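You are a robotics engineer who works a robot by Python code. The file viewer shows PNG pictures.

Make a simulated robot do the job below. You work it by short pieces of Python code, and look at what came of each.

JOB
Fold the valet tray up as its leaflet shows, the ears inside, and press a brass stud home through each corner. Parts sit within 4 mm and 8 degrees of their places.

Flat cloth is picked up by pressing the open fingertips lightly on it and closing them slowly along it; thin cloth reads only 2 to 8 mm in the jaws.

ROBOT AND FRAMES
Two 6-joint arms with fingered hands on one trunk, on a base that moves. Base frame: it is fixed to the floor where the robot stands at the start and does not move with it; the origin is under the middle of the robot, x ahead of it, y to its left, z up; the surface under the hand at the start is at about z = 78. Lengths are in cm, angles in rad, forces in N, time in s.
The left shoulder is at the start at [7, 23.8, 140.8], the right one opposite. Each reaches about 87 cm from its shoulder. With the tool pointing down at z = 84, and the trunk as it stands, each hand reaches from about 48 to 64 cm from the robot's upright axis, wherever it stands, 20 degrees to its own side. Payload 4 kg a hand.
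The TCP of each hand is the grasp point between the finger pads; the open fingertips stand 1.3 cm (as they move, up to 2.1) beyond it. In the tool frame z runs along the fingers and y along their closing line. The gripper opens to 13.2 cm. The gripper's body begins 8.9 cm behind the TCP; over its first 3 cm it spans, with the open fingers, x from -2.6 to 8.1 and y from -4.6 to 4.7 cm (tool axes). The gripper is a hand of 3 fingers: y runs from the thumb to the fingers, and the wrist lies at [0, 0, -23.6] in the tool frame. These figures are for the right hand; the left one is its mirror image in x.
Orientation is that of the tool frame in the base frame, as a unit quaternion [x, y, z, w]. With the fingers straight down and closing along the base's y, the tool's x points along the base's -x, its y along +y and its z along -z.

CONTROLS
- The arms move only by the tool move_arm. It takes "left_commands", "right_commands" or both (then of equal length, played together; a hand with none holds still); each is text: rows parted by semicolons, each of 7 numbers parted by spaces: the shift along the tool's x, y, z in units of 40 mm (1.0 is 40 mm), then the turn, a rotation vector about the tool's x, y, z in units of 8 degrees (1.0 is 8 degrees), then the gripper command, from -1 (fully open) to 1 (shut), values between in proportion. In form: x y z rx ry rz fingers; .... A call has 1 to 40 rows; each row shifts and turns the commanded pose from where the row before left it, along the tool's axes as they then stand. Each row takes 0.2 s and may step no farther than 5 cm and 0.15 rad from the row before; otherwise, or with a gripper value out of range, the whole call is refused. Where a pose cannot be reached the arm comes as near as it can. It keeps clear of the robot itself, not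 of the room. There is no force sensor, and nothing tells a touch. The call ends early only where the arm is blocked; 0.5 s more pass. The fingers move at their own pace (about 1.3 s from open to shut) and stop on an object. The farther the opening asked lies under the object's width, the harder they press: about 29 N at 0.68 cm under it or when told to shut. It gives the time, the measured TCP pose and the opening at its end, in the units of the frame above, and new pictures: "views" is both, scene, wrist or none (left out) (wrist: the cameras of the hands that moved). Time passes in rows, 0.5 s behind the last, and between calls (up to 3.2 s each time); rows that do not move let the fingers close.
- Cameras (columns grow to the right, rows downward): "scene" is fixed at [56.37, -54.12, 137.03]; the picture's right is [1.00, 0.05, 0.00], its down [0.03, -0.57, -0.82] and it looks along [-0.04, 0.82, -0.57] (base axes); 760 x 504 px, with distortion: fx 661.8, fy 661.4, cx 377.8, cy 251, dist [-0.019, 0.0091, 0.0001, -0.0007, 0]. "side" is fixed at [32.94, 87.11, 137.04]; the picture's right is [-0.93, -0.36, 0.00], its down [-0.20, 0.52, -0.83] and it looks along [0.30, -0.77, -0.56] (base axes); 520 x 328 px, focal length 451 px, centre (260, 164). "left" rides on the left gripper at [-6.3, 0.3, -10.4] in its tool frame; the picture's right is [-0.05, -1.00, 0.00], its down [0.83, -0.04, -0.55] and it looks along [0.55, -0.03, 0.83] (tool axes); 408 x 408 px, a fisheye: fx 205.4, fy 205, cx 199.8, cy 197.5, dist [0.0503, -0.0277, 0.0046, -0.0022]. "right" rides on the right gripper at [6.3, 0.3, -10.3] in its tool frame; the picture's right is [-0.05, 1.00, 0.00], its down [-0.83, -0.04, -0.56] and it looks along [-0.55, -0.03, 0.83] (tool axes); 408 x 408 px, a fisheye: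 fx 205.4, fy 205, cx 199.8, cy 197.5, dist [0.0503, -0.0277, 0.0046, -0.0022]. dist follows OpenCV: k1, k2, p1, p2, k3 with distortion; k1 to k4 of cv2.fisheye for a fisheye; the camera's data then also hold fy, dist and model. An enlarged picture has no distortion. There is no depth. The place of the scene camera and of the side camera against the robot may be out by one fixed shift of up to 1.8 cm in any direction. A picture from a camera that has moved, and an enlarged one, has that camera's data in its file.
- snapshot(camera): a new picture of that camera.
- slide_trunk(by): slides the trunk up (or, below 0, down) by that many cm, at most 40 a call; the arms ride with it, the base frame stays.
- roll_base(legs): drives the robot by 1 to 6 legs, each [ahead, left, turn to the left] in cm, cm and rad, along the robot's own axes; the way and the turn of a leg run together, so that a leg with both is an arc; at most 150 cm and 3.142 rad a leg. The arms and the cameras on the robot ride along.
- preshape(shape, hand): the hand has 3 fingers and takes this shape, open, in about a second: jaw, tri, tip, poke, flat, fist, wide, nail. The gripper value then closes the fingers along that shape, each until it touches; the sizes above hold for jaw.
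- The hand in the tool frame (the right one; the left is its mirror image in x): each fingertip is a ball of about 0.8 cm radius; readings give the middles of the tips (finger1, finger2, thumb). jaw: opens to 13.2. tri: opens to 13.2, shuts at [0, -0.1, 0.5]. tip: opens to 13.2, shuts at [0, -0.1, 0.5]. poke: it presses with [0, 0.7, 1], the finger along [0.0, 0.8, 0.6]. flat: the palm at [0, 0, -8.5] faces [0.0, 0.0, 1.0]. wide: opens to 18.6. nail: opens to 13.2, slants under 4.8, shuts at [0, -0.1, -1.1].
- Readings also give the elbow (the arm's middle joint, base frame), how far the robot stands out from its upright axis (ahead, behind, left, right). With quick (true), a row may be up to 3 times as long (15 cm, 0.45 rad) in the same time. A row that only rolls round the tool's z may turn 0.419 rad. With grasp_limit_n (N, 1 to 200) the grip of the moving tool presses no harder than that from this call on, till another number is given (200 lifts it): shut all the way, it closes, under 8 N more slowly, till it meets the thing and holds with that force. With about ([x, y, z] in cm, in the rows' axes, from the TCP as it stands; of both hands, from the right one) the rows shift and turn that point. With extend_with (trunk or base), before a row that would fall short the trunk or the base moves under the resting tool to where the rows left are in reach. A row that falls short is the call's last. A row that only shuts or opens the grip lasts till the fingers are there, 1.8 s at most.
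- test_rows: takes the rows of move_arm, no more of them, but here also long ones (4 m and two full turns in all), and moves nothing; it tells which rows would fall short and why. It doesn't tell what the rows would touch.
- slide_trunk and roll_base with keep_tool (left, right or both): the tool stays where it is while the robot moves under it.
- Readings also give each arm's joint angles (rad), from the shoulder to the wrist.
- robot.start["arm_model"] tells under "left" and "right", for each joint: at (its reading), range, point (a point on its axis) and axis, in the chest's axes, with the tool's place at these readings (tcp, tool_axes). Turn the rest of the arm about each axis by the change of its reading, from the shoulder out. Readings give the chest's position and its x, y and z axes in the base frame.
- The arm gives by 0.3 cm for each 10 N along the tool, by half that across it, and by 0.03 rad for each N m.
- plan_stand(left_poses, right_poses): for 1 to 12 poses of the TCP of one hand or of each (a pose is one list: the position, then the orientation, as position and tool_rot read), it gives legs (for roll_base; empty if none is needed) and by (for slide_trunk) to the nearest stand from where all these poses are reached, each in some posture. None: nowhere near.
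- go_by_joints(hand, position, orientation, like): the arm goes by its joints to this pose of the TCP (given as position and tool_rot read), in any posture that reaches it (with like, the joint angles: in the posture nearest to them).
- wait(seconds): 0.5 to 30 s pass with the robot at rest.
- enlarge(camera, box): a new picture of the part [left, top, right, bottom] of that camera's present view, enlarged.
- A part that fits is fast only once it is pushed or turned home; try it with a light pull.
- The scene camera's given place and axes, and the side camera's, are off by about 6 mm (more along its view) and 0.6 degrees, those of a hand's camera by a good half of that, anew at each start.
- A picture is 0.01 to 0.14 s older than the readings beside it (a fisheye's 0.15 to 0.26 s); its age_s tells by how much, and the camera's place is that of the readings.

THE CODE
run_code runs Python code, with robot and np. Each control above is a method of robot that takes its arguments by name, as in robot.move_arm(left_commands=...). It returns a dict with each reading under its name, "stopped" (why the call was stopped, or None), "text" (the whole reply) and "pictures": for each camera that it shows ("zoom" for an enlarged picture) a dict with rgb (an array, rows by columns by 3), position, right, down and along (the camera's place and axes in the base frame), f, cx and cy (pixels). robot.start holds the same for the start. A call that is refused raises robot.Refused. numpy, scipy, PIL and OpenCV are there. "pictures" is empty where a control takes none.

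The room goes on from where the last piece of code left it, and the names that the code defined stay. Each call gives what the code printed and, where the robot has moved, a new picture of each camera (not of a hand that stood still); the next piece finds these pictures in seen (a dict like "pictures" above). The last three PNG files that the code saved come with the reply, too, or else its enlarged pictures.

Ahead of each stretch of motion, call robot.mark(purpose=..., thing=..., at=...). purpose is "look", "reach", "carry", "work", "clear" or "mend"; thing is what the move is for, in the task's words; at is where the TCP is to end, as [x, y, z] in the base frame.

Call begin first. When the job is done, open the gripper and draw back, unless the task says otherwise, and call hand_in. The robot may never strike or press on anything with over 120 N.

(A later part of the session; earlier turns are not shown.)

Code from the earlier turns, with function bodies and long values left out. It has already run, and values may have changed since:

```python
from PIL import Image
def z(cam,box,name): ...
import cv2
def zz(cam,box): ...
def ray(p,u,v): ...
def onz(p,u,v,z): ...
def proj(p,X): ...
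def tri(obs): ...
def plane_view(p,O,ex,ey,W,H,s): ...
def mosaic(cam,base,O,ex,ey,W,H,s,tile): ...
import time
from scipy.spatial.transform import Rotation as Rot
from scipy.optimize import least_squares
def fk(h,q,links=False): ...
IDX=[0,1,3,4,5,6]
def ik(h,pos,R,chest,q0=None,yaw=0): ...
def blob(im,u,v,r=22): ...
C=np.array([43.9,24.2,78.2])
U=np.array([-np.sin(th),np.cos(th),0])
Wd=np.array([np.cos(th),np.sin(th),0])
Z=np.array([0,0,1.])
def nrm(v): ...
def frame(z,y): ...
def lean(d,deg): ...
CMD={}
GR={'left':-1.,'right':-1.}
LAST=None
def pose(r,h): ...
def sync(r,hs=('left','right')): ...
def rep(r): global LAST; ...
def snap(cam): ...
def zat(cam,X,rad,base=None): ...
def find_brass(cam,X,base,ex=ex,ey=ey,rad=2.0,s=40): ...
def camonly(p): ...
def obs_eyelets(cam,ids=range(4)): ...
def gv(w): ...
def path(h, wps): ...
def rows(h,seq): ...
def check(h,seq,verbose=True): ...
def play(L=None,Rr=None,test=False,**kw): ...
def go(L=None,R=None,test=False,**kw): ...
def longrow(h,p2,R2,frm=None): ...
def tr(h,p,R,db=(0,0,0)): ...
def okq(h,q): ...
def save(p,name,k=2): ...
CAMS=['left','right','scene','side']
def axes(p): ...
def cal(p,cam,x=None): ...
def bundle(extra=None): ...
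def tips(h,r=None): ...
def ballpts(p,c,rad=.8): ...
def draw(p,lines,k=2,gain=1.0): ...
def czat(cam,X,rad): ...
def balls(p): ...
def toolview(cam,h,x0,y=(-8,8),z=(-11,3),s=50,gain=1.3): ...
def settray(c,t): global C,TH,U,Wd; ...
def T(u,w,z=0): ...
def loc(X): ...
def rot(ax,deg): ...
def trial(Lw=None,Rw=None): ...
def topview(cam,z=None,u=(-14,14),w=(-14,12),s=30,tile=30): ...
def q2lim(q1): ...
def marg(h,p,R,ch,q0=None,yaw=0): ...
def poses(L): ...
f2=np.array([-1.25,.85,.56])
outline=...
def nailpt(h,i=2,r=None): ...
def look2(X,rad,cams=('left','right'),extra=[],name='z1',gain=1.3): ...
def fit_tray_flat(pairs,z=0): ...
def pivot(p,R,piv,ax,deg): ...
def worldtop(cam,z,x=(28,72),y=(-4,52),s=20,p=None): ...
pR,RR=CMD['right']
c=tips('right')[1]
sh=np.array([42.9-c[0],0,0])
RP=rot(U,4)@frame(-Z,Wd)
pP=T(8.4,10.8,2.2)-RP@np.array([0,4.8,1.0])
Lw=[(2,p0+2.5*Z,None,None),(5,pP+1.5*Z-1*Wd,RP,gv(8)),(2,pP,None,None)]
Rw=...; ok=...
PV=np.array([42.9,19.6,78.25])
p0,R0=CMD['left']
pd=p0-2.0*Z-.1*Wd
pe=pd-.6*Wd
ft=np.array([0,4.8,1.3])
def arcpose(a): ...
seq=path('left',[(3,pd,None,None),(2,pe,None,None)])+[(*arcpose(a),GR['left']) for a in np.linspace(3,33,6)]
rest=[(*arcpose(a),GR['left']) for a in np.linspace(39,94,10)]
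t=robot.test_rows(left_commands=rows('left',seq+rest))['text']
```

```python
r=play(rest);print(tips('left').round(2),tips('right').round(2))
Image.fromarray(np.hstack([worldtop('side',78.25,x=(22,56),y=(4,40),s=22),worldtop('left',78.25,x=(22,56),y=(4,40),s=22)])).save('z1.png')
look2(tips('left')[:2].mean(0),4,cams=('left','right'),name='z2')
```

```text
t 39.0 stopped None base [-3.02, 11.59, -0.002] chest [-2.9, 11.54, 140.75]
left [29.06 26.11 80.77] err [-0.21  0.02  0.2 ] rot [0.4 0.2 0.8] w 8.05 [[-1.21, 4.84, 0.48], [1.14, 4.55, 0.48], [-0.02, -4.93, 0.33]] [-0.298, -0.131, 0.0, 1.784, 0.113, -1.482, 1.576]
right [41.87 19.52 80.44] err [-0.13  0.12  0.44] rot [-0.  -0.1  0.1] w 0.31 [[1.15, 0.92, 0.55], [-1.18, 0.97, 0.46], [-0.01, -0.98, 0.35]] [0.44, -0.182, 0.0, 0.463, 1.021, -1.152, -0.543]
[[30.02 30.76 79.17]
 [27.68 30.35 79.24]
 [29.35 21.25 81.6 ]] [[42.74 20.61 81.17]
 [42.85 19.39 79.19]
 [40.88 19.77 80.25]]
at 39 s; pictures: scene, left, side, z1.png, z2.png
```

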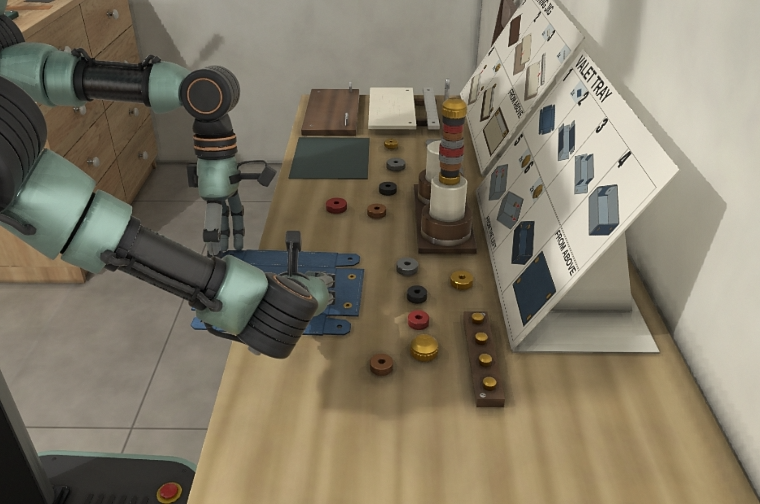

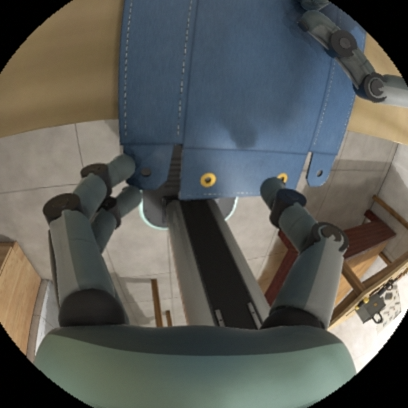

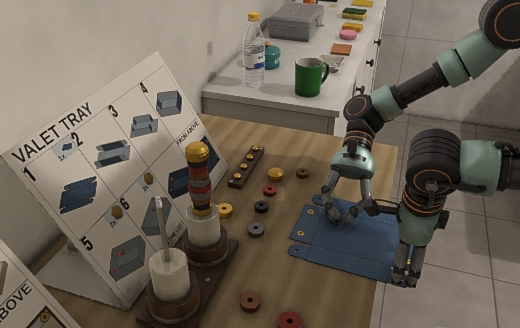

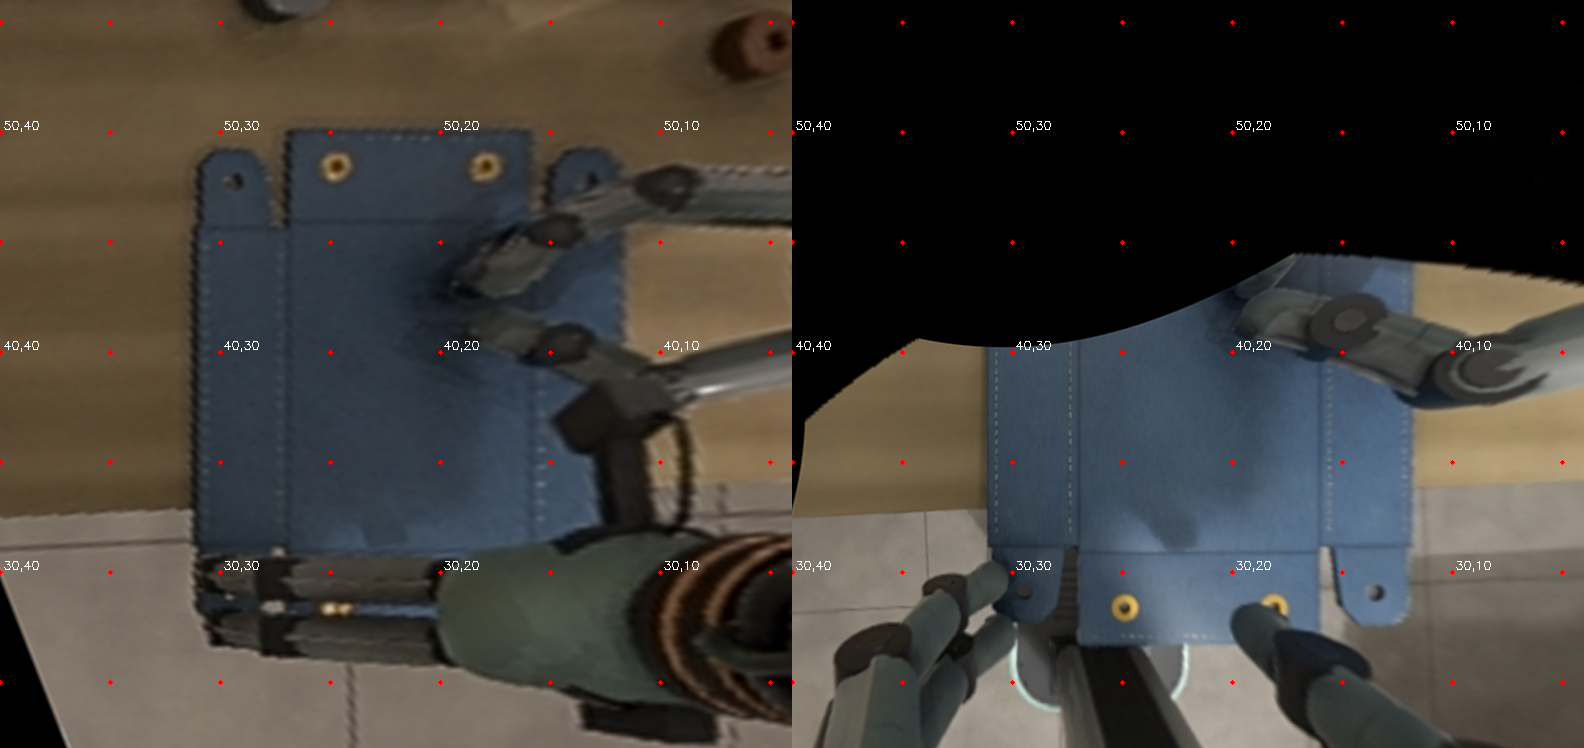

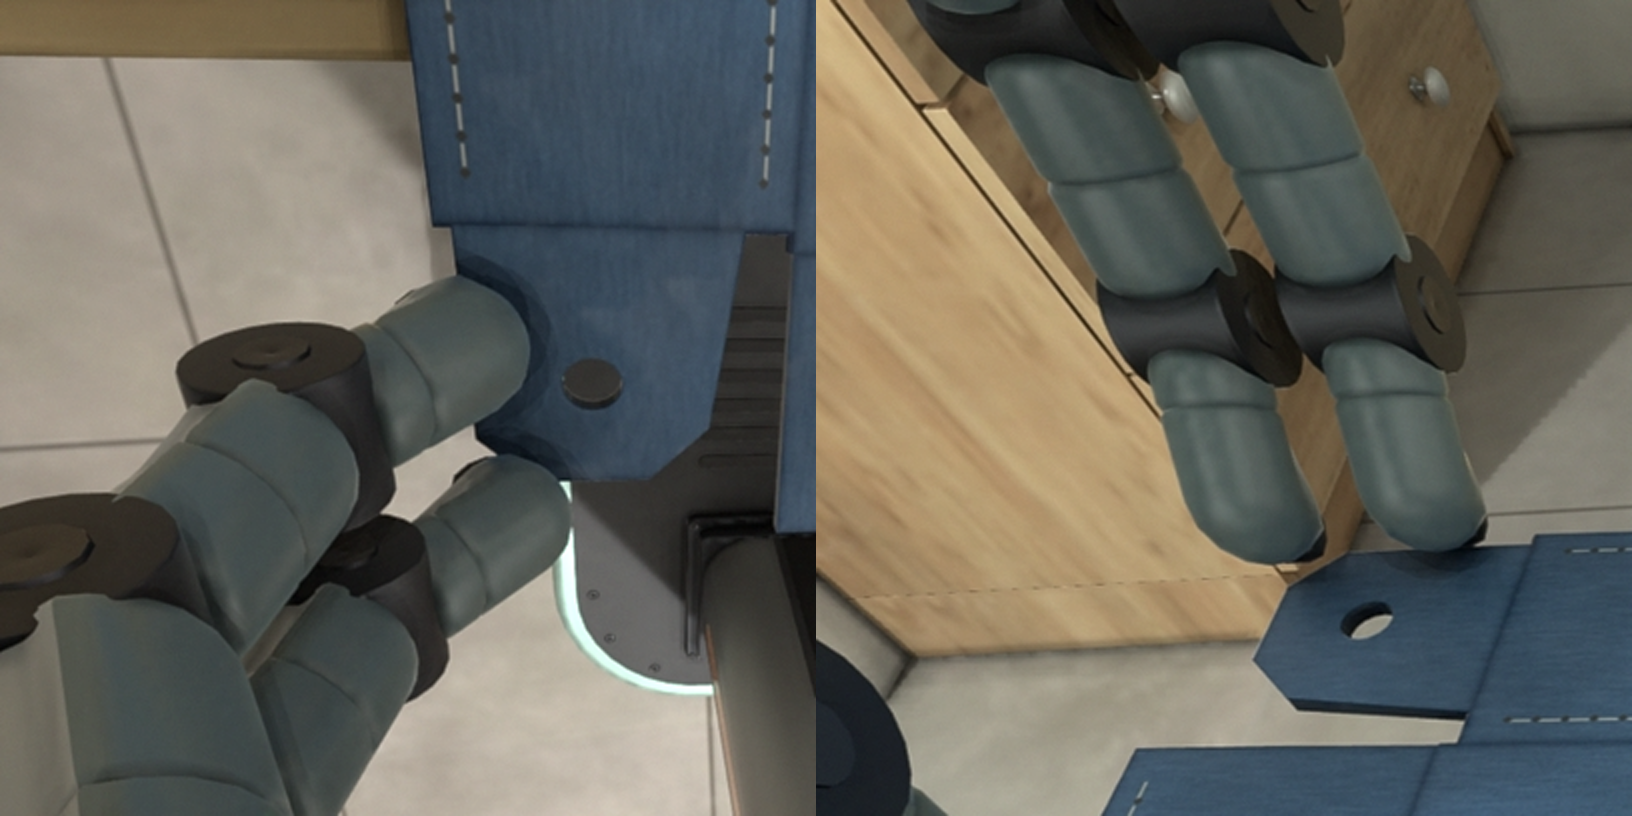

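```python
settray([38.4,21.4,78.25],np.pi/2)
fit_tray_flat([('side',[1,3]),('left',[0]),('scene',[1,3]),('right',[0,2])])
fb=np.array([0,3.0,-1.08])
def lifter(side,phi,rr,pitch,fb,u=8.25,off=1.0):
    s=side*Wd;R=frame(lean(s,pitch),s);a=np.radians(phi)
    ball=T(u,side*5.5,0)+rr*(np.cos(a)*s+np.sin(a)*Z)+off*(np.sin(a)*s-np.cos(a)*Z)
    return ball-R@fb,R
OFF={'left':np.array([-.25,.08,.15]),'right':np.array([-.13,.15,.14])}
pS,RS=lifter(1,0,5.3,37,fb,off=1.35)
p0,R0=CMD['left']
Lw=[(2,p0+1.0*Wd+.5*Z,None,None),(4,pS-OFF['left']+1.2*Z+.3*Wd,RS,gv(4.4)),(2,pS-OFF['left'],None,None)]
Rw=[(2,CMD['right'][0]+1.0*Z,None,None),(6,None,None,None)]
Rh=frame(lean(-Wd,46),-U)
ch=[-4.7,21.5,140.7]
for h,p,R in[('left',pS,RS),('left',*lifter(1,95,3.1,37,fb)),('right',T(1.5,-.5,.9)-Rh@f2,Rh),('right',*CMD['right']),('right',*lifter(-1,0,4,40,np.array([0,2.2,.5]))),('right',*lifter(-1,95,3,40,np.array([0,2.2,.5])))]:
    m,q=marg(h,p,R,ch);print(h,round(m,2),q[IDX].round(2),tr(h,p,R,np.array(ch)-LAST['chest position'])['text'][:90])
print(trial(Lw,Rw))
```

```text
side 1 [-9.93  3.43  0.  ]
side 3 [-9.92 -3.38  0.  ]
left 0 [10.05  3.43  0.  ]
scene 1 [-9.95  3.48  0.  ]
scene 3 [-9.95 -3.33  0.  ]
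right 0 [9.96 3.64 0.  ]
right 2 [ 9.97 -3.18  0.  ]
[38.365 21.506  1.565] 0.13
left 0.12 [-0.13 -0.04  1.41  0.63 -1.34  1.39] every row is in reach
left fingertips at the last pose, as now bent (base frame): [[32.9, 
left -0.02 [-0.17 -0.18  1.58  0.47 -1.45  1.47] left hand would fall short: row 1 (row 1: the arm would meet the robot's body; short by 2.
right 0.01 [ 0.06 -0.15  1.19  0.68 -1.31 -0.19] right hand would fall short: row 1 (row 1: the arm would meet the robot's body; short by 7
right -0.01 [ 0.6  -0.02  0.19  1.15 -1.23 -0.72] every row is in reach
right fingertips at the last pose, as now bent (base frame): [[44.5,
right 0.15 [-0.14 -0.01  1.44  0.7  -1.36  1.4 ] right hand would fall short: row 1 (row 1: the arm would meet the robot's body; short by 1
right 0.05 [-0.18 -0.11  1.6   0.59 -1.45  1.48] right hand would fall short: row 1 (row 1: the arm would meet the robot's body; short by 1
True
at 39 s; pictures: scene, side, 424_zoom.png, 426_zoom.png, 427_zoom.png
```

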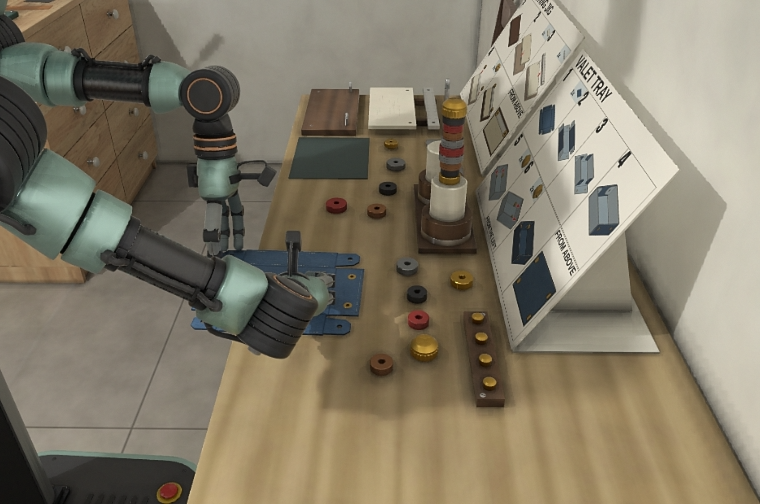

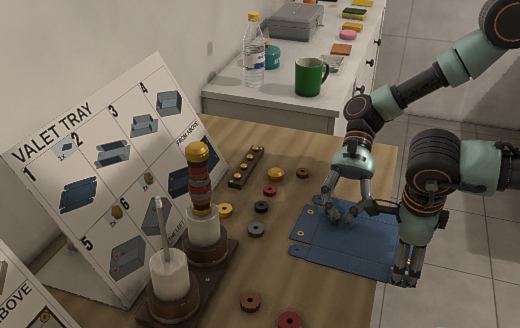

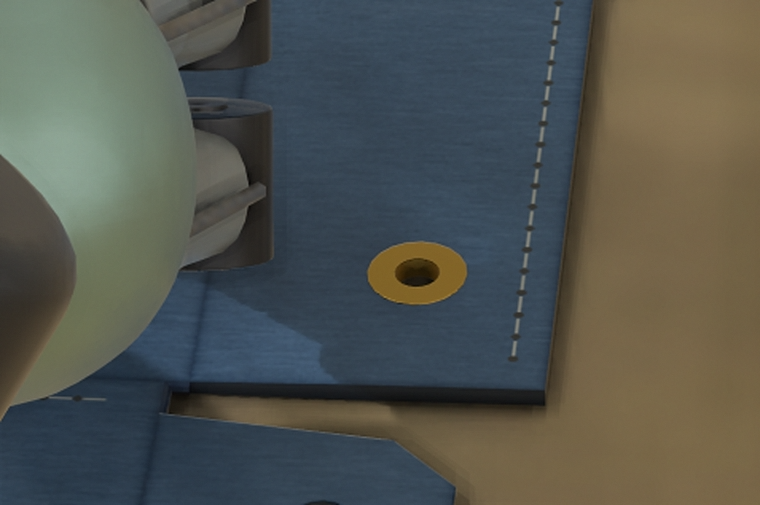

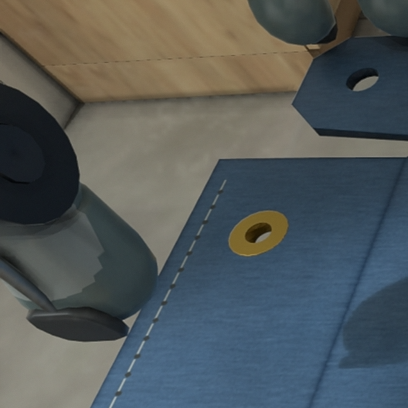

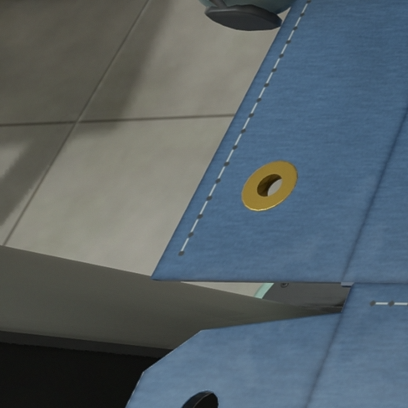

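```python
pS,RS=lifter(1,0,5.3,40,fb,off=1.35)
Lw=[(2,p0+1.0*Wd+.5*Z,None,None),(4,pS-OFF['left']+1.2*Z+.3*Wd,RS,gv(4.4)),(2,pS-OFF['left'],None,None)]
if trial(Lw,Rw):
    robot.mark(purpose='reach',thing='left long side of the tray',at=list(pS))
    r=go(Lw,Rw)
    r=robot.roll_base(legs=[[0,9.5,0]],keep_tool='both');rep(r)
    Rh=frame(lean(-Wd,50),-U);pH=T(1.0,-.5,.9-.35)-Rh@f2-OFF['right']
    Rw=[(4,pH+1.0*Z,Rh,None),(2,pH,None,None)]
    if trial(None,Rw): r=go(None,Rw)
    print(loc(tips('left')),loc(tips('right')))
    look2(tips('left')[:2].mean(0),4,cams=('left','right'),name='z2')
```

```text
t 41.8 stopped None base [-3.02, 11.59, -0.002] chest [-2.79, 11.84, 140.54]
left [30.23 29.36 78.02] err [-0.18  0.08  0.17] rot [0.3 0.3 0.3] w 4.25 [[-1.15, 3.02, -0.93], [1.18, 2.97, -1.02], [0.01, -3.03, -1.24]] [-0.183, 0.227, 0.0, 1.414, 0.951, -1.337, 1.328]
right [41.73 19.51 81.26] err [-0.27  0.11  0.26] rot [-0.1  0.3  0.2] w 0.31 [[1.15, 0.92, 0.55], [-1.18, 0.97, 0.46], [-0.01, -0.98, 0.35]] [0.377, -0.187, 0.0, 0.602, 0.977, -1.197, -0.468]
t 44.5 stopped None base [-3.08, 21.32, 0.001] chest [-2.79, 21.26, 140.76]
left [30.1  29.14 78.11] err [-0.31 -0.14  0.26] rot [0.5 0.1 0.4] w 4.25 [[-1.15, 3.02, -0.93], [1.18, 2.97, -1.02], [0.01, -3.03, -1.24]] [-0.194, -0.016, 0.0, 1.459, 0.7, -1.335, 1.377]
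right [41.89 19.38 81.23] err [-0.11 -0.02  0.23] rot [0.1 0.2 0.1] w 0.31 [[1.15, 0.92, 0.55], [-1.18, 0.97, 0.46], [-0.01, -0.98, 0.35]] [0.321, -0.026, 0.0, 0.726, 1.075, -1.344, -0.478]
t 46.2 stopped None base [-3.08, 21.31, 0.001] chest [-2.75, 21.22, 140.72]
left [30.08 29.17 78.11] err [-0.33 -0.11  0.26] rot [0.2 0.3 0.4] w 4.25 [[-1.15, 3.02, -0.93], [1.18, 2.97, -1.02], [0.01, -3.03, -1.24]] [-0.192, -0.016, 0.0, 1.456, 0.7, -1.335, 1.377]
right [36.53 21.26 80.34] err [-0.11  0.02  0.36] rot [ 0.2  0.2 -0.1] w 0.31 [[1.15, 0.92, 0.55], [-1.23, 0.95, 0.45], [-0.01, -0.98, 0.35]] [0.028, -0.126, 0.0, 1.196, 0.784, -1.316, -0.237]
[[ 7.2  10.54 -1.36]
 [ 9.53 10.55 -1.25]
 [ 8.31  6.08  2.75]] [[ 0.91  0.9   2.62]
 [ 0.89 -0.7   0.85]
 [ 2.81  0.01  1.86]]
at 46 s; pictures: scene, right, left, side, z2.png
```

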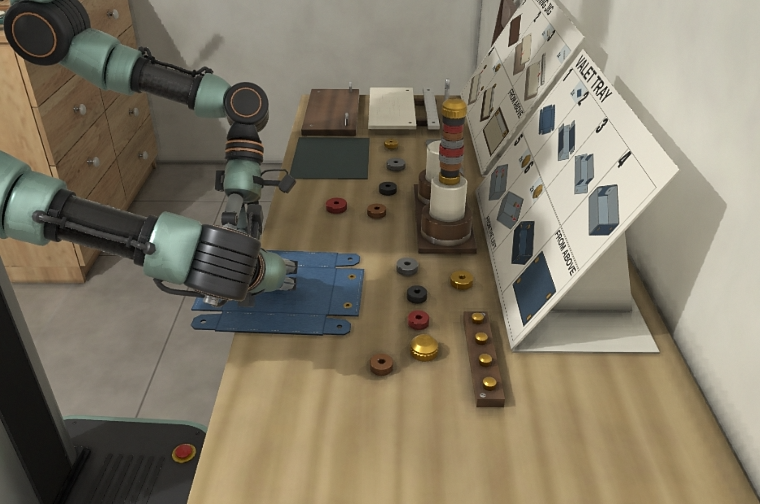

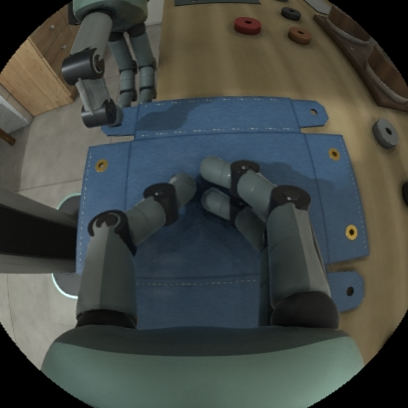

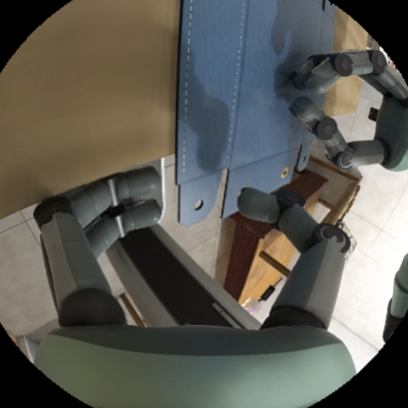

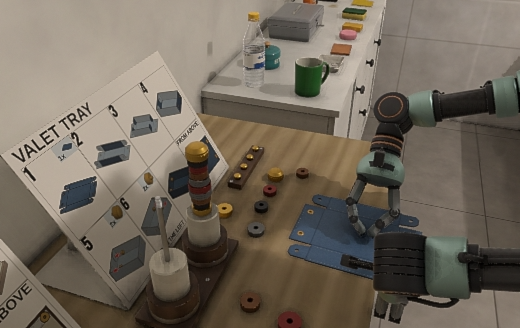

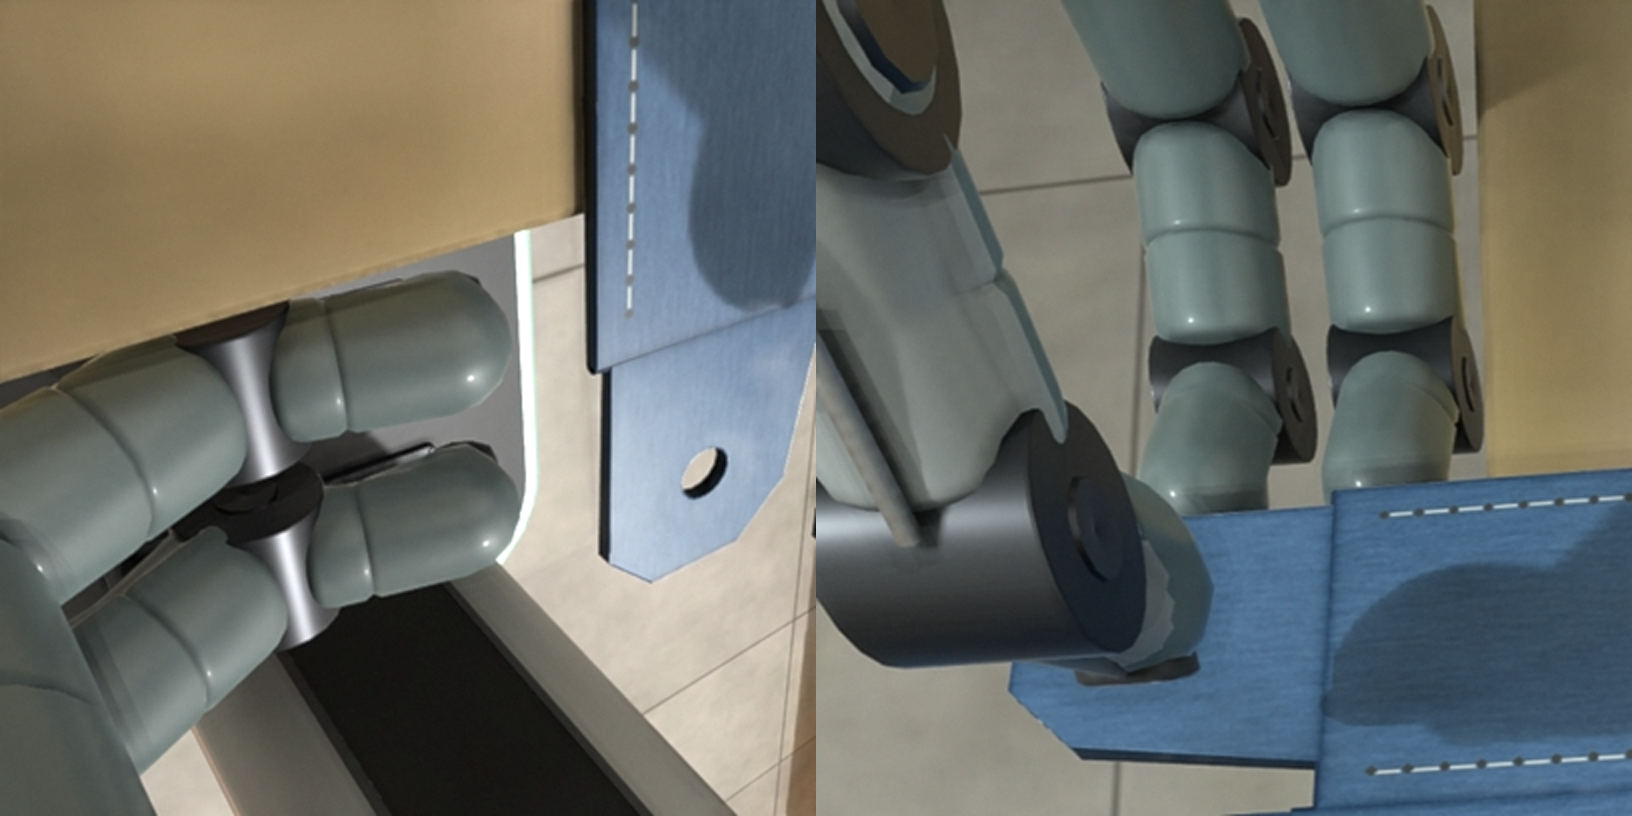

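```python
def cmdtips(h):
    r=robot.test_rows(**{h+'_commands':'0 0 0 0 0 0 %f'%GR[h]})
    return np.array(r[h+' fingertips at the last pose, as now bent (base frame)'])
def cmdoff(h):
    p,R=CMD[h];mine=np.array(LAST[h+'_fingertips'])@R.T+p
    return (cmdtips(h)-mine).mean(0).round(2),(tips(h)-cmdtips(h)).mean(0).round(2)
print(cmdoff('left'),cmdoff('right'))
OFF['left']=cmdoff('left')[0]
def foldseq(h,side,fb,pitch,angs,u=8.3):
    out=[]
    for a in angs:
        p,R=lifter(side,a,np.interp(a,[0,90],[3.9,3.2]),pitch,fb,u=u,off=np.interp(a,[0,50,90],[1.0,1.0,1.25]))
        out.append((p-OFF[h],R,GR[h]))
    return out
p1,_=lifter(1,0,3.9,40,fb,u=8.3,off=1.3)
seq=path('left',[(2,p1-OFF['left'],None,None)])+foldseq('left',1,fb,40,[4,12,22,33,44,55,66,76,84,89,92])
seqR=path('right',[(2,CMD['right'][0]-.15*Z,None,None)])
t=robot.test_rows(left_commands=rows('left',seq))['text'];print(t[:300])
if t.startswith('every'):
    robot.mark(purpose='work',thing='left long side of the tray',at=list(seq[-1][0]))
    r=play(seq,seqR);print(loc(tips('left')),loc(tips('right')))
```

```text
(array([-0.27,  0.05,  0.27]), array([-0.07, -0.16, -0.  ])) (array([-0.18,  0.1 ,  0.17]), array([ 0.06, -0.08,  0.19]))
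every row is in reach
left fingertips at the last pose, as now bent (base frame): [[31.3, 28.1, 81.4], [28.9, 28.2, 81.5], [30.1, 23.5, 85.4]]
t 49.2 stopped None base [-3.08, 21.31, 0.001] chest [-2.99, 21.23, 140.67]
left [30.26 25.1  82.51] err [-0.09 -0.05  0.19] rot [0.4 0.4 0.4] w 4.25 [[-1.23, 2.97, -1.11], [1.22, 3.0, -0.94], [0.01, -3.03, -1.24]] [-0.234, -0.141, 0.0, 1.63, 0.559, -1.442, 1.461]
right [36.6  21.22 80.39] err [-0.04 -0.02  0.56] rot [ 0.1  0.1 -0.1] w 0.31 [[1.15, 0.92, 0.55], [-1.23, 0.95, 0.45], [-0.01, -0.98, 0.35]] [0.028, -0.12, 0.0, 1.197, 0.784, -1.316, -0.237]
[[6.92 6.55 3.21]
 [9.37 6.45 3.08]
 [8.1  2.01 7.15]] [[ 0.84  0.86  2.67]
 [ 0.82 -0.74  0.91]
 [ 2.74 -0.03  1.91]]
at 49 s; pictures: scene, left, side
```

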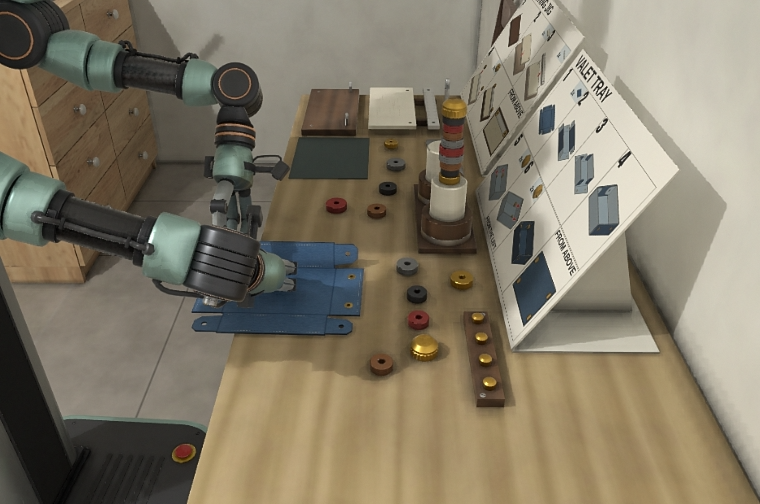

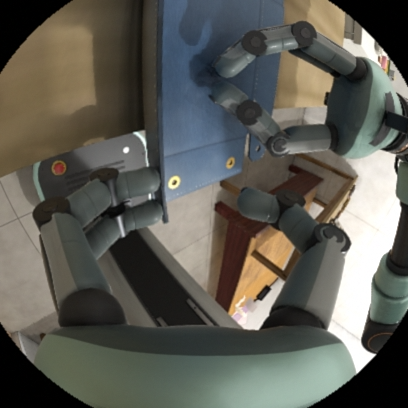

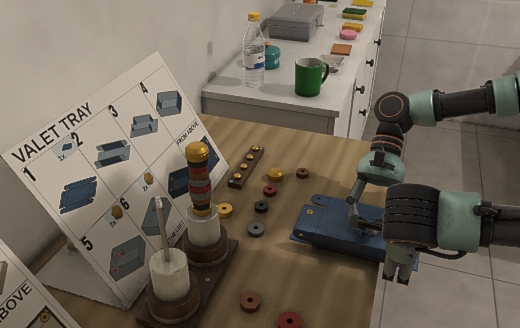

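```python
fit_tray_flat([('side',[3]),('left',[0,2]),('scene',[1,3])])
def gridview(cam,O,e1,e2,a,b,s=100,gain=1.3):
    cen=O+np.mean(a)*e1+np.mean(b)*e2
    p=czat(cam,cen,max(a[1]-a[0],b[1]-b[0])*.6)
    im=np.clip(plane_view(p,O+a[0]*e1+b[0]*e2,e1,e2,a[1]-a[0],b[1]-b[0],s)*gain,0,255).astype(np.uint8).copy()
    for i in np.arange(np.ceil(a[0]),a[1]):
        for j in np.arange(np.ceil(b[0]),b[1]): cv2.circle(im,(int((i-a[0])*s),int((j-b[0])*s)),2 if (i%5 or j%5) else 4,(255,0,0),-1)
    return im
Image.fromarray(gridview('scene',C,-U,-Wd,(5,13),(2,11))).save('z1.png')
Image.fromarray(gridview('scene',C,-U,-Wd,(-13,-5),(2,11))).save('z2.png')
```

```text
side 3 [-10.1   -3.41   0.  ]
left 0 [10.01  2.91  0.  ]
left 2 [ 9.83 -3.87  0.  ]
scene 1 [-9.93  3.43  0.  ]
scene 3 [-10.12  -3.36   0.  ]
[38.409 21.276  1.59 ] 0.04
at 49 s; pictures: z1.png, z2.png
```

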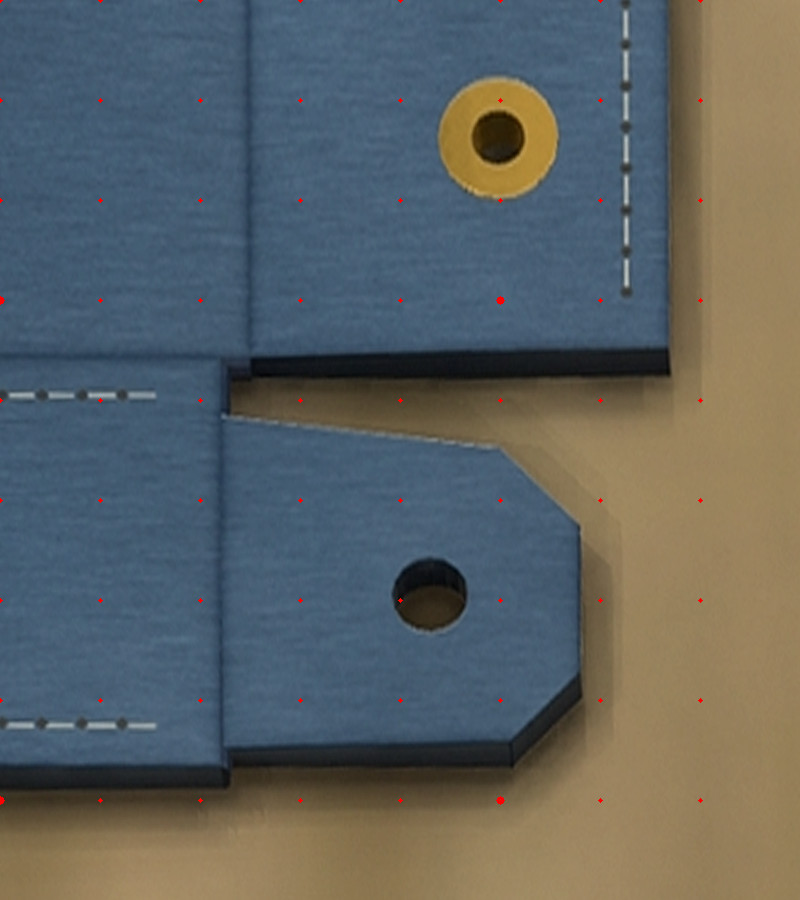

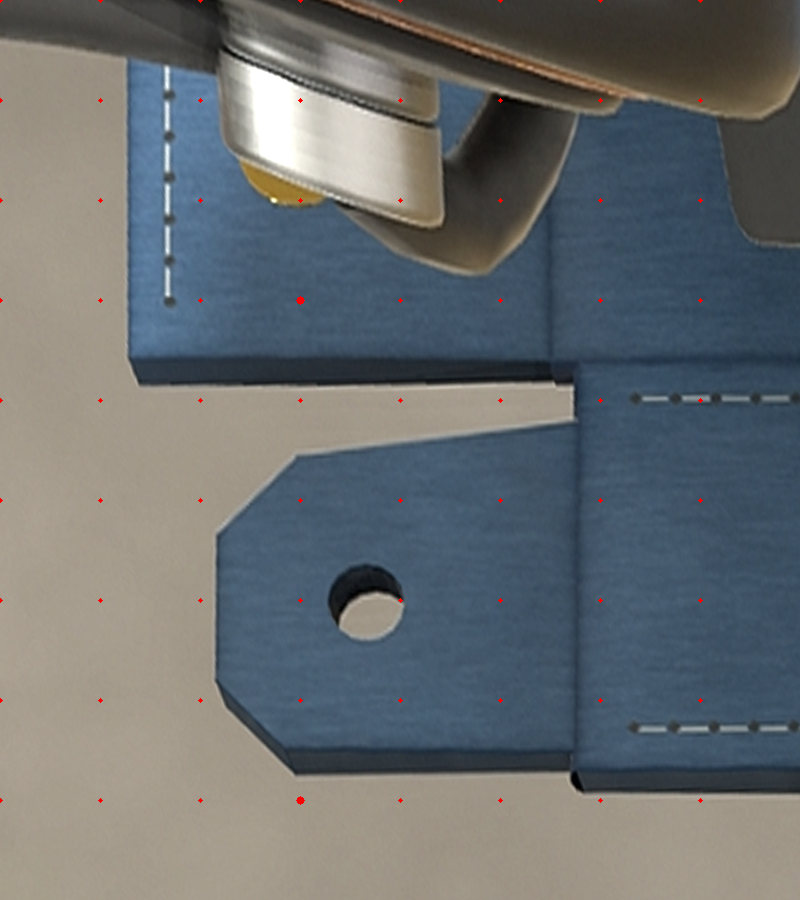

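```python
from scipy.ndimage import map_coordinates, gaussian_filter1d
from matplotlib.path import Path as MPath
```

```text
Traceback (most recent call last):
  File "code44", line 3, in <module>
    from matplotlib.path import Path as MPath
ModuleNotFoundError: No module named 'matplotlib'
at 49 s; pictures: none, as the robot has not moved
```

```python
from scipy.ndimage import map_coordinates, gaussian_filter1d
NAMES=['cx','cy','th','z','P','M','PU','PD','MU','MD','U','D','rx','ry']
TR_=dict(cx=C[0],cy=C[1],th=np.degrees(TH),z=78.15,P=90,M=0,PU=0,PD=0,MU=0,MD=0,U=0,D=0,rx=0,ry=0)
HT=.1
EARP=np.array([[0,.67],[2.8,1.02],[3.6,1.8],[3.6,3.28],[2.9,3.97],[0,3.97]])
def panels(t):
    th=np.radians(t['th']);Q=Rot.from_rotvec(np.radians([t['rx'],t['ry'],0])).as_matrix()
    u=Q@np.array([-np.sin(th),np.cos(th),0]);w=Q@np.array([np.cos(th),np.sin(th),0]);z=Q@Z;c=np.array([t['cx'],t['cy'],t['z']])
    D={'B':(c,u,w,z)}
    for n,s in(('P',1),('M',-1)):
        a=np.radians(t[n]);up=s*w*np.cos(a)+z*np.sin(a);nin=z*np.cos(a)-s*w*np.sin(a);o=c+s*5.5*w
        D[n]=(o,u,up,nin)
        for m,e in(('U',1),('D',-1)):
            b=np.radians(t[n+m]);D[n+m]=(o+e*7.22*u,e*u*np.cos(b)+nin*np.sin(b),up,nin*np.cos(b)-e*u*np.sin(b))
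    for m,e in(('U',1),('D',-1)):
        a=np.radians(t[m]);D[m]=(c+e*7.5*u,w,e*u*np.cos(a)+z*np.sin(a),z*np.cos(a)-e*u*np.sin(a))
    return D
def rect(a,b,c,d): return np.array([[a,c],[b,c],[b,d],[a,d]],float)
POLY={'B':rect(-7.5,7.5,-5.55,5.55)}
for n in 'PM':
    POLY[n]=rect(-7.25,7.25,0,4.18)
    for m in 'UD': POLY[n+m]=EARP
for m in 'UD': POLY[m]=np.array([[-5.57,0],[5.57,0],[5.52,4.2],[-5.52,4.2]])
def pw(D,n,ab,f=0):
    o,e1,e2,nn=D[n];ab=np.atleast_2d(ab);return o+np.outer(ab[:,0],e1)+np.outer(ab[:,1],e2)+f*nn
FE=[] # panel, point, outward normal, kind
def addline(n,a,b,kind,st=.3):
    a=np.array(a,float);b=np.array(b,float);L=np.linalg.norm(b-a);d=(b-a)/L;no=np.array([d[1],-d[0]])
    for s_ in np.linspace(.15,L-.15,max(2,int(L/st))): FE.append((n,a+d*s_,no,kind))
def addcirc(n,c,r,kind,k=20):
    for a in np.linspace(0,2*np.pi,k,endpoint=False): d=np.array([np.cos(a),np.sin(a)]);FE.append((n,np.array(c)+r*d,-d,kind))
for n in 'PM':
    addline(n,(7.25,4.18),(-7.25,4.18),'e');addline(n,(-6.5,3.78),(6.5,3.78),'s');addline(n,(-6.5,.47),(6.5,.47),'s')
    for m in 'UD':
        for i in range(5): addline(n+m,EARP[i],EARP[i+1],'e',.22)
        addcirc(n+m,(2.1,2.48),.375,'e',14)
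for m in 'UD':
    for i in(1,2,3): addline(m,POLY[m][i],POLY[m][(i+1)%4],'e')
    addline(m,(-4.9,3.78),(4.9,3.78),'s')
    for s_ in(1,-1): addcirc(m,(3.4*s_,2.5),.6,'b',24)
FP=np.array([f[0] for f in FE]);FA=np.array([f[1] for f in FE]);FN=np.array([f[2] for f in FE]);FK=np.array([f[3] for f in FE])
def inpoly(P,Q):
    ok=np.ones(len(Q),bool)
    for i in range(len(P)):
        d=P[(i+1)%len(P)]-P[i];ok&=(d[0]*(Q[:,1]-P[i][1])-d[1]*(Q[:,0]-P[i][0]))>-.06*np.linalg.norm(d)
    return ok
def featpts(D,idx,sg):
    X=np.zeros((len(idx),3));N=X.copy()
    for n in set(FP[idx]):
        k=FP[idx]==n;o,e1,e2,nn=D[n];a=FA[idx][k];b=FN[idx][k]
        X[k]=o+np.outer(a[:,0],e1)+np.outer(a[:,1],e2)+np.outer(sg[k]*HT,nn);N[k]=np.outer(b[:,0],e1)+np.outer(b[:,1],e2)
    return X,N
def visible(D,o,X,own):
    v=np.ones(len(X),bool);d=X-o
    for n,(p0,e1,e2,nn) in D.items():
        with np.errstate(all='ignore'): s=((p0-o)@nn)/(d@nn)
        Y=o+d*s[:,None]-p0;Q=np.stack([Y@e1,Y@e2],1)
        v&=~((s>0)&(s<1)&inpoly(POLY[n],Q)&(own!=n))
    return v
def measure(p,t,rng):
    D=panels(t);idx=np.arange(len(FE));o=p['position']
    nn=np.array([D[n][3] for n in FP]);X,_=featpts(D,idx,np.zeros(len(idx)));vd=(o-X)/np.linalg.norm(o-X,axis=1)[:,None]
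    cs=(vd*nn).sum(1);sg=np.sign(cs);X,N=featpts(D,idx,sg)
    ok=visible(D,o,X,FP)&(abs(cs)>.2)&((X-o)@p['along']>0)
    q=proj(p,X);Tn=np.cross(nn,N);tq=proj(p,X+.02*Tn)-q;nq=np.stack([-tq[:,1],tq[:,0]],1);nq/=np.linalg.norm(nq,axis=1)[:,None]+1e-12
    nq*=np.sign(((proj(p,X+.02*N)-q)*nq).sum(1))[:,None]
    sc_=np.maximum(np.linalg.norm(tq,axis=1)/.02,1e-3);Hh,Ww=p['rgb'].shape[:2]
    ok&=(q[:,0]>8)&(q[:,0]<Ww-8)&(q[:,1]>8)&(q[:,1]<Hh-8)
    im=p.setdefault('f32',p['rgb'].astype(np.float32));out=[]
    for i in np.where(ok)[0]:
        R_=max(3.5,rng*sc_[i]);s=np.arange(-R_-4,R_+4.01,.5);tt=np.array([-nq[i,1],nq[i,0]])
        ww=np.linspace(-1,1,5)*(.18 if FK[i]=='s' else .04)*sc_[i]
        pts=q[i]+s[:,None,None]*nq[i]+ww[None,:,None]*tt
        c=np.stack([map_coordinates(im[...,k],[pts[...,1],pts[...,0]],order=1,mode='nearest').mean(1) for k in range(3)],1)
        c=gaussian_filter1d(c,1.5,axis=0);blue=(c[:,2]-c[:,0])/(c.sum(1)+20)
        k=max(5,int(.09*sc_[i]*2));bi=np.r_[np.full(k,blue[0]),blue[:-k]];bo=np.r_[blue[k:],np.full(k,blue[-1])]
        if FK[i]=='s':
            l=c[:,0];g=l-np.maximum(np.r_[np.full(k,l[0]),l[:-k]],np.r_[l[k:],np.full(k,l[-1])]);g=np.where((bi>.06)&(bo>.06),g,0);thr=6
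        else:
            g=np.linalg.norm(np.gradient(c,axis=0),axis=1)*2;thr=4
            g=np.where((bi>.06)&((bo<-.08) if FK[i]=='b' else True),g,0)
            if FK[i]=='e': g=np.where(np.gradient(c[:,2]-c[:,0])<0,g,0)
        g[abs(s)>R_]=0;pk=[j for j in range(1,len(s)-1) if g[j]>thr and g[j]>=g[j-1] and g[j]>g[j+1] and g[j-1]>0 and g[j+1]>0 and g[j]>.4*g.max()]
        if not pk: continue
        j=min(pk,key=lambda j:abs(s[j]));den=g[j-1]-2*g[j]+g[j+1];ds=s[j]+(.25*(g[j-1]-g[j+1])/den if den<0 else 0)
        out.append((i,sg[i],*(q[i]+ds*nq[i]),*nq[i],sc_[i]))
    return np.array(out).reshape(-1,7)
def grab(cams=CAMS,t=None,pts=None):
    t=t or TR_;D=panels(t);o,u,w,z=D['B'];P=[]
    for c in cams:
        b=snap(c);fixed=c in('scene','side')
        for X in (pts if pts is not None else ([o+6*u+2*z,o-6*u+2*z] if fixed else [o+a*u+e*w+2*z for a in(8,-8) for e in(4,-4)])):
            v=X-b['position']
            if v@b['along']/np.linalg.norm(v)<.45: continue
            try: p=cal(zat(c,X,7.5 if fixed else 5,b),c)
            except Exception: continue
            p['cam']=c;P.append(p)
    return P
def fit(P,free,t=None,rngs=(.5,.3,.15,.1),prior=None,quiet=False):
    t=dict(t or TR_);cams=sorted({p['cam'] for p in P});E=np.zeros((len(cams),6));t0=dict(t)
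    def sh(p,E): return cal(p,None,E[cams.index(p['cam'])])
    for rng in rngs:
        M=[measure(sh(p,E),t,rng) for p in P]
        def f(x):
            tt=dict(t);tt.update(zip(free,x));D=panels(tt);E_=x[len(free):].reshape(-1,6);r=[]
            for p,m in zip(P,M):
                if len(m)==0: continue
                X,_=featpts(D,m[:,0].astype(int),m[:,1]);r.append(((proj(sh(p,E_),X)-m[:,2:4])*m[:,4:6]).sum(1)/m[:,6]/(rng/4))
            sig=np.array([[.03]*3+[.0003]*3 if c in('scene','side') else [.1]*3+[.002]*3 for c in cams])
            r.append(np.repeat((E_/sig).ravel()*.3,8)*1.0);r.append([(tt[k]-t0[k])/(20 if k not in('cx','cy','z') else 2) for k in free])
            return np.concatenate(r)
        s=least_squares(f,np.r_[[t[k] for k in free],E.ravel()],loss='cauchy',max_nfev=15,x_scale=np.r_[[.1 if k in('cx','cy','z') else 1 for k in free],np.tile([.1]*3+[.002]*3,len(cams))])
        t.update(zip(free,s.x));E=s.x[len(free):].reshape(-1,6)
    cnt={}
    for m in M:
        for i in m[:,0].astype(int): cnt[FP[i]]=cnt.get(FP[i],0)+1
    if not quiet: print({k:round(float(t[k]),2) for k in free},{str(k):v for k,v in cnt.items()},'med res mm',round(float(np.median(abs(s.fun))*rng/4*10),2),{c:E[i,:3].round(2).tolist() for i,c in enumerate(cams)})
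    return t,[sh(p,E) for p in P]
def wire(t,p):
    D=panels(t);L=[];a=np.linspace(0,2*np.pi,25);ci=np.stack([np.cos(a),np.sin(a)],1)
    for n,Pn in POLY.items():
        f=HT*np.sign((p['position']-D[n][0])@D[n][3]);Pc=np.vstack([Pn,Pn[:1]]);Pc=np.vstack([np.linspace(Pc[i],Pc[i+1],6) for i in range(len(Pn))])
        L.append((pw(D,n,Pc,f),(255,60,60)))
        if len(n)==2: L.append((pw(D,n,(2.1,2.48)+.375*ci,f),(0,255,0)))
        if n in 'UD':
            for s_ in(1,-1): L.append((pw(D,n,(3.4*s_,2.5)+.6*ci,f),(0,255,255)))
    return [l for l in L if ((l[0]-p['position'])@p['along']).min()>.5]
def sheet(P,t,name='z1',extra=[],hgt=430,cols=4):
    ims=[]
    for p in P:
        im=draw(p,wire(t,p)+extra,k=2,gain=1.2);h,w=im.shape[:2];m=min(h,w);im=im[(h-m)//2:(h+m)//2,(w-m)//2:(w+m)//2];ims.append(cv2.resize(im,(hgt,hgt),interpolation=cv2.INTER_AREA))
    while len(ims)%cols: ims.append(ims[0]*0)
    Image.fromarray(np.vstack([np.hstack(ims[i:i+cols]) for i in range(0,len(ims),cols)])).save(name+'.png')
def useT(t):
    global TR_;TR_=dict(t);settray([t['cx'],t['cy'],t['z']+HT],np.radians(t['th']))
t0_=time.time();P_=grab();t,P2=fit(P_,['cx','cy','th','P','PU','PD','M','U','D']);sheet(P2,t);print(time.time()-t0_)
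```

```text
{'cx': 38.4, 'cy': 21.21, 'th': 91.27, 'P': 83.43, 'PU': -1.67, 'PD': -7.78, 'M': 1.71, 'U': 0.54, 'D': 0.8} {'PU': 24, 'MU': 96, 'U': 331, 'M': 235, 'P': 87, 'PD': 79, 'D': 433, 'MD': 138} med res mm 0.11 {'left': [0.09, -0.04, -0.12], 'right': [-0.03, -0.01, -0.03], 'scene': [-0.01, 0.04, -0.02], 'side': [-0.01, -0.01, -0.07]}
41.013867139816284
at 49 s; pictures: z1.png
```

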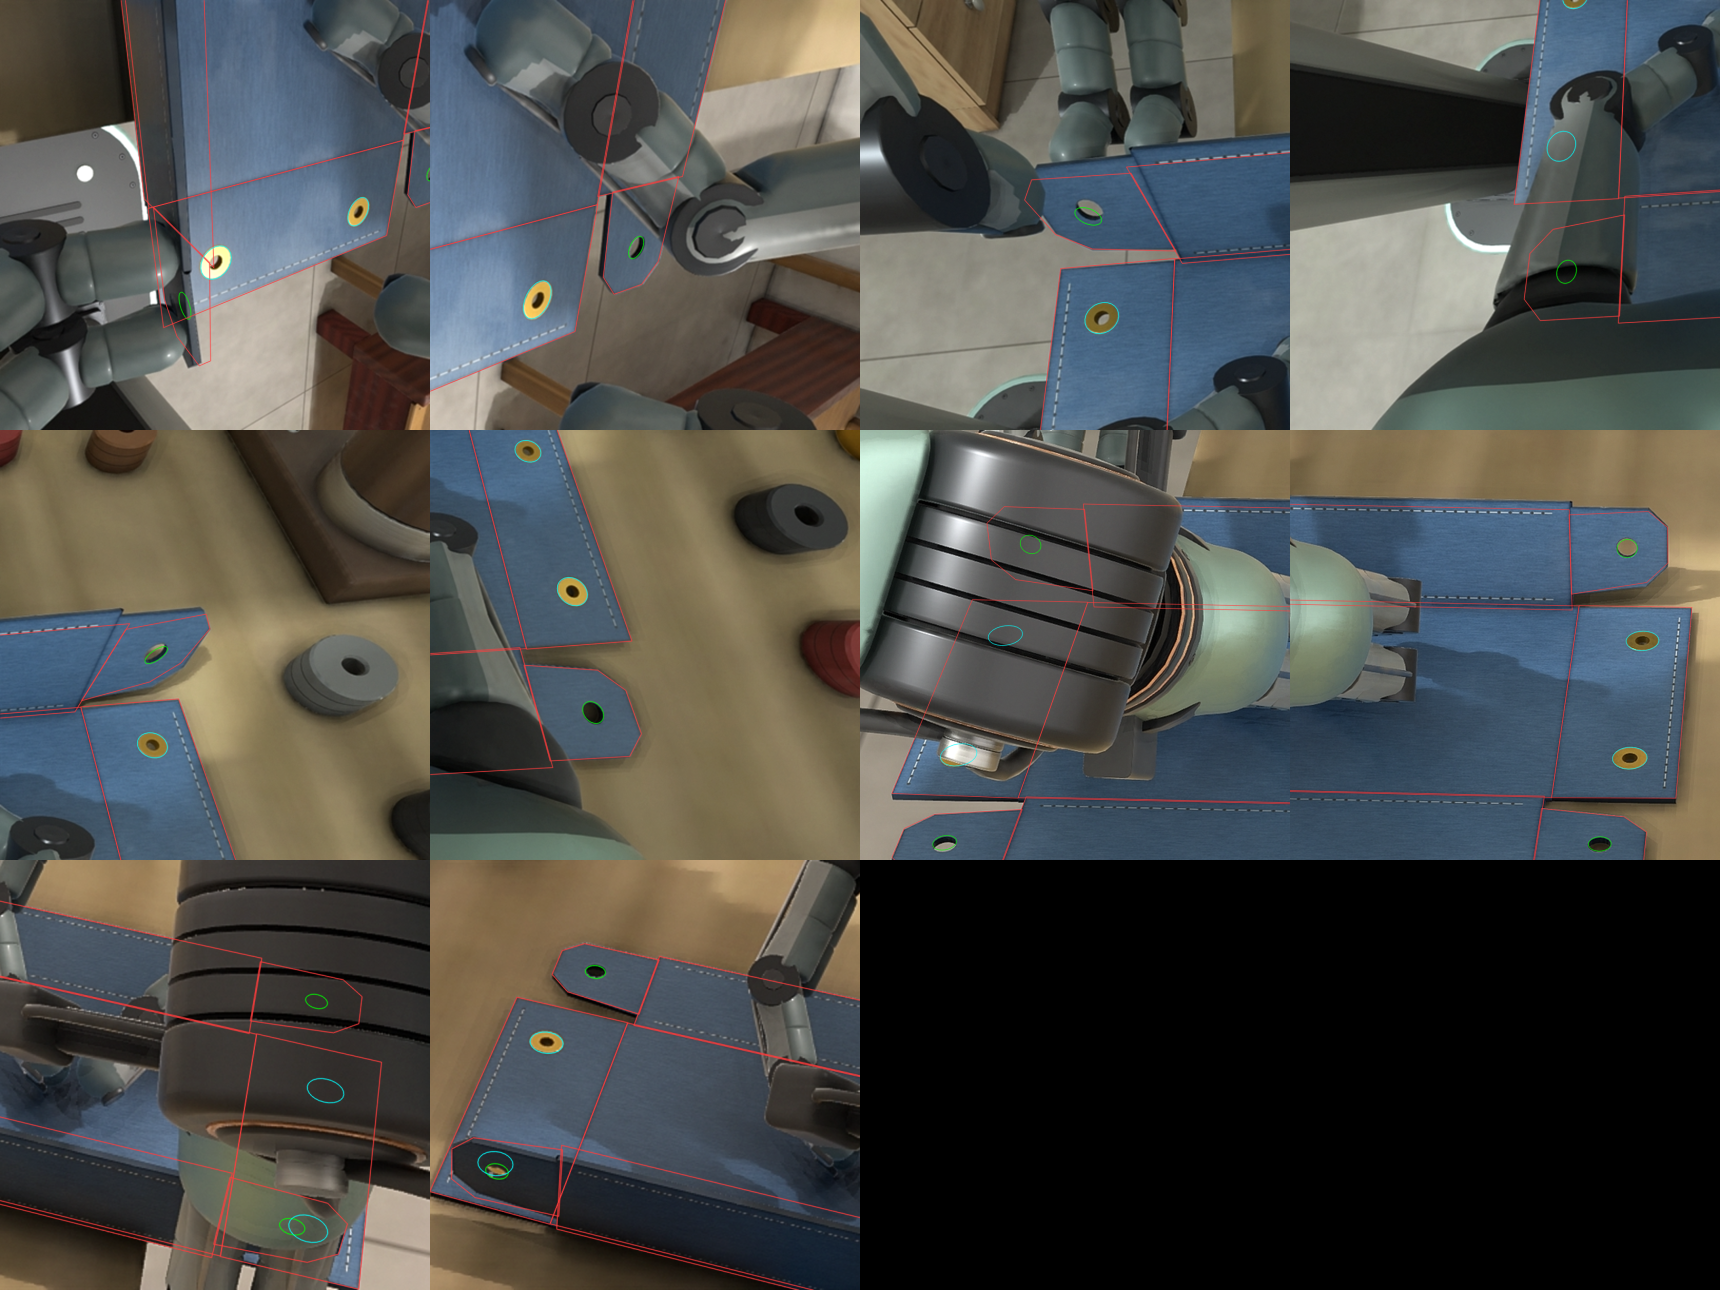

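```python
t1=dict(t);t1.update(P=76,PU=0,PD=0)
t,P2=fit(P_,['cx','cy','th','P','PU','PD','M','U','D'],t1,rngs=(.4,.2,.1));sheet([P2[i] for i in(0,2,4,7,9)],t,hgt=560,cols=3)
```

```text
{'cx': 38.4, 'cy': 21.2, 'th': 91.3, 'P': 75.01, 'PU': 2.04, 'PD': 0.3, 'M': 1.55, 'U': 0.37, 'D': 0.7} {'MU': 96, 'U': 335, 'M': 225, 'P': 317, 'PU': 48, 'PD': 110, 'D': 432, 'MD': 138} med res mm 0.11 {'left': [0.1, -0.06, -0.1], 'right': [-0.02, 0.0, -0.03], 'scene': [-0.01, 0.32, -0.03], 'side': [-0.01, 0.01, -0.07]}
at 49 s; pictures: z1.png
```

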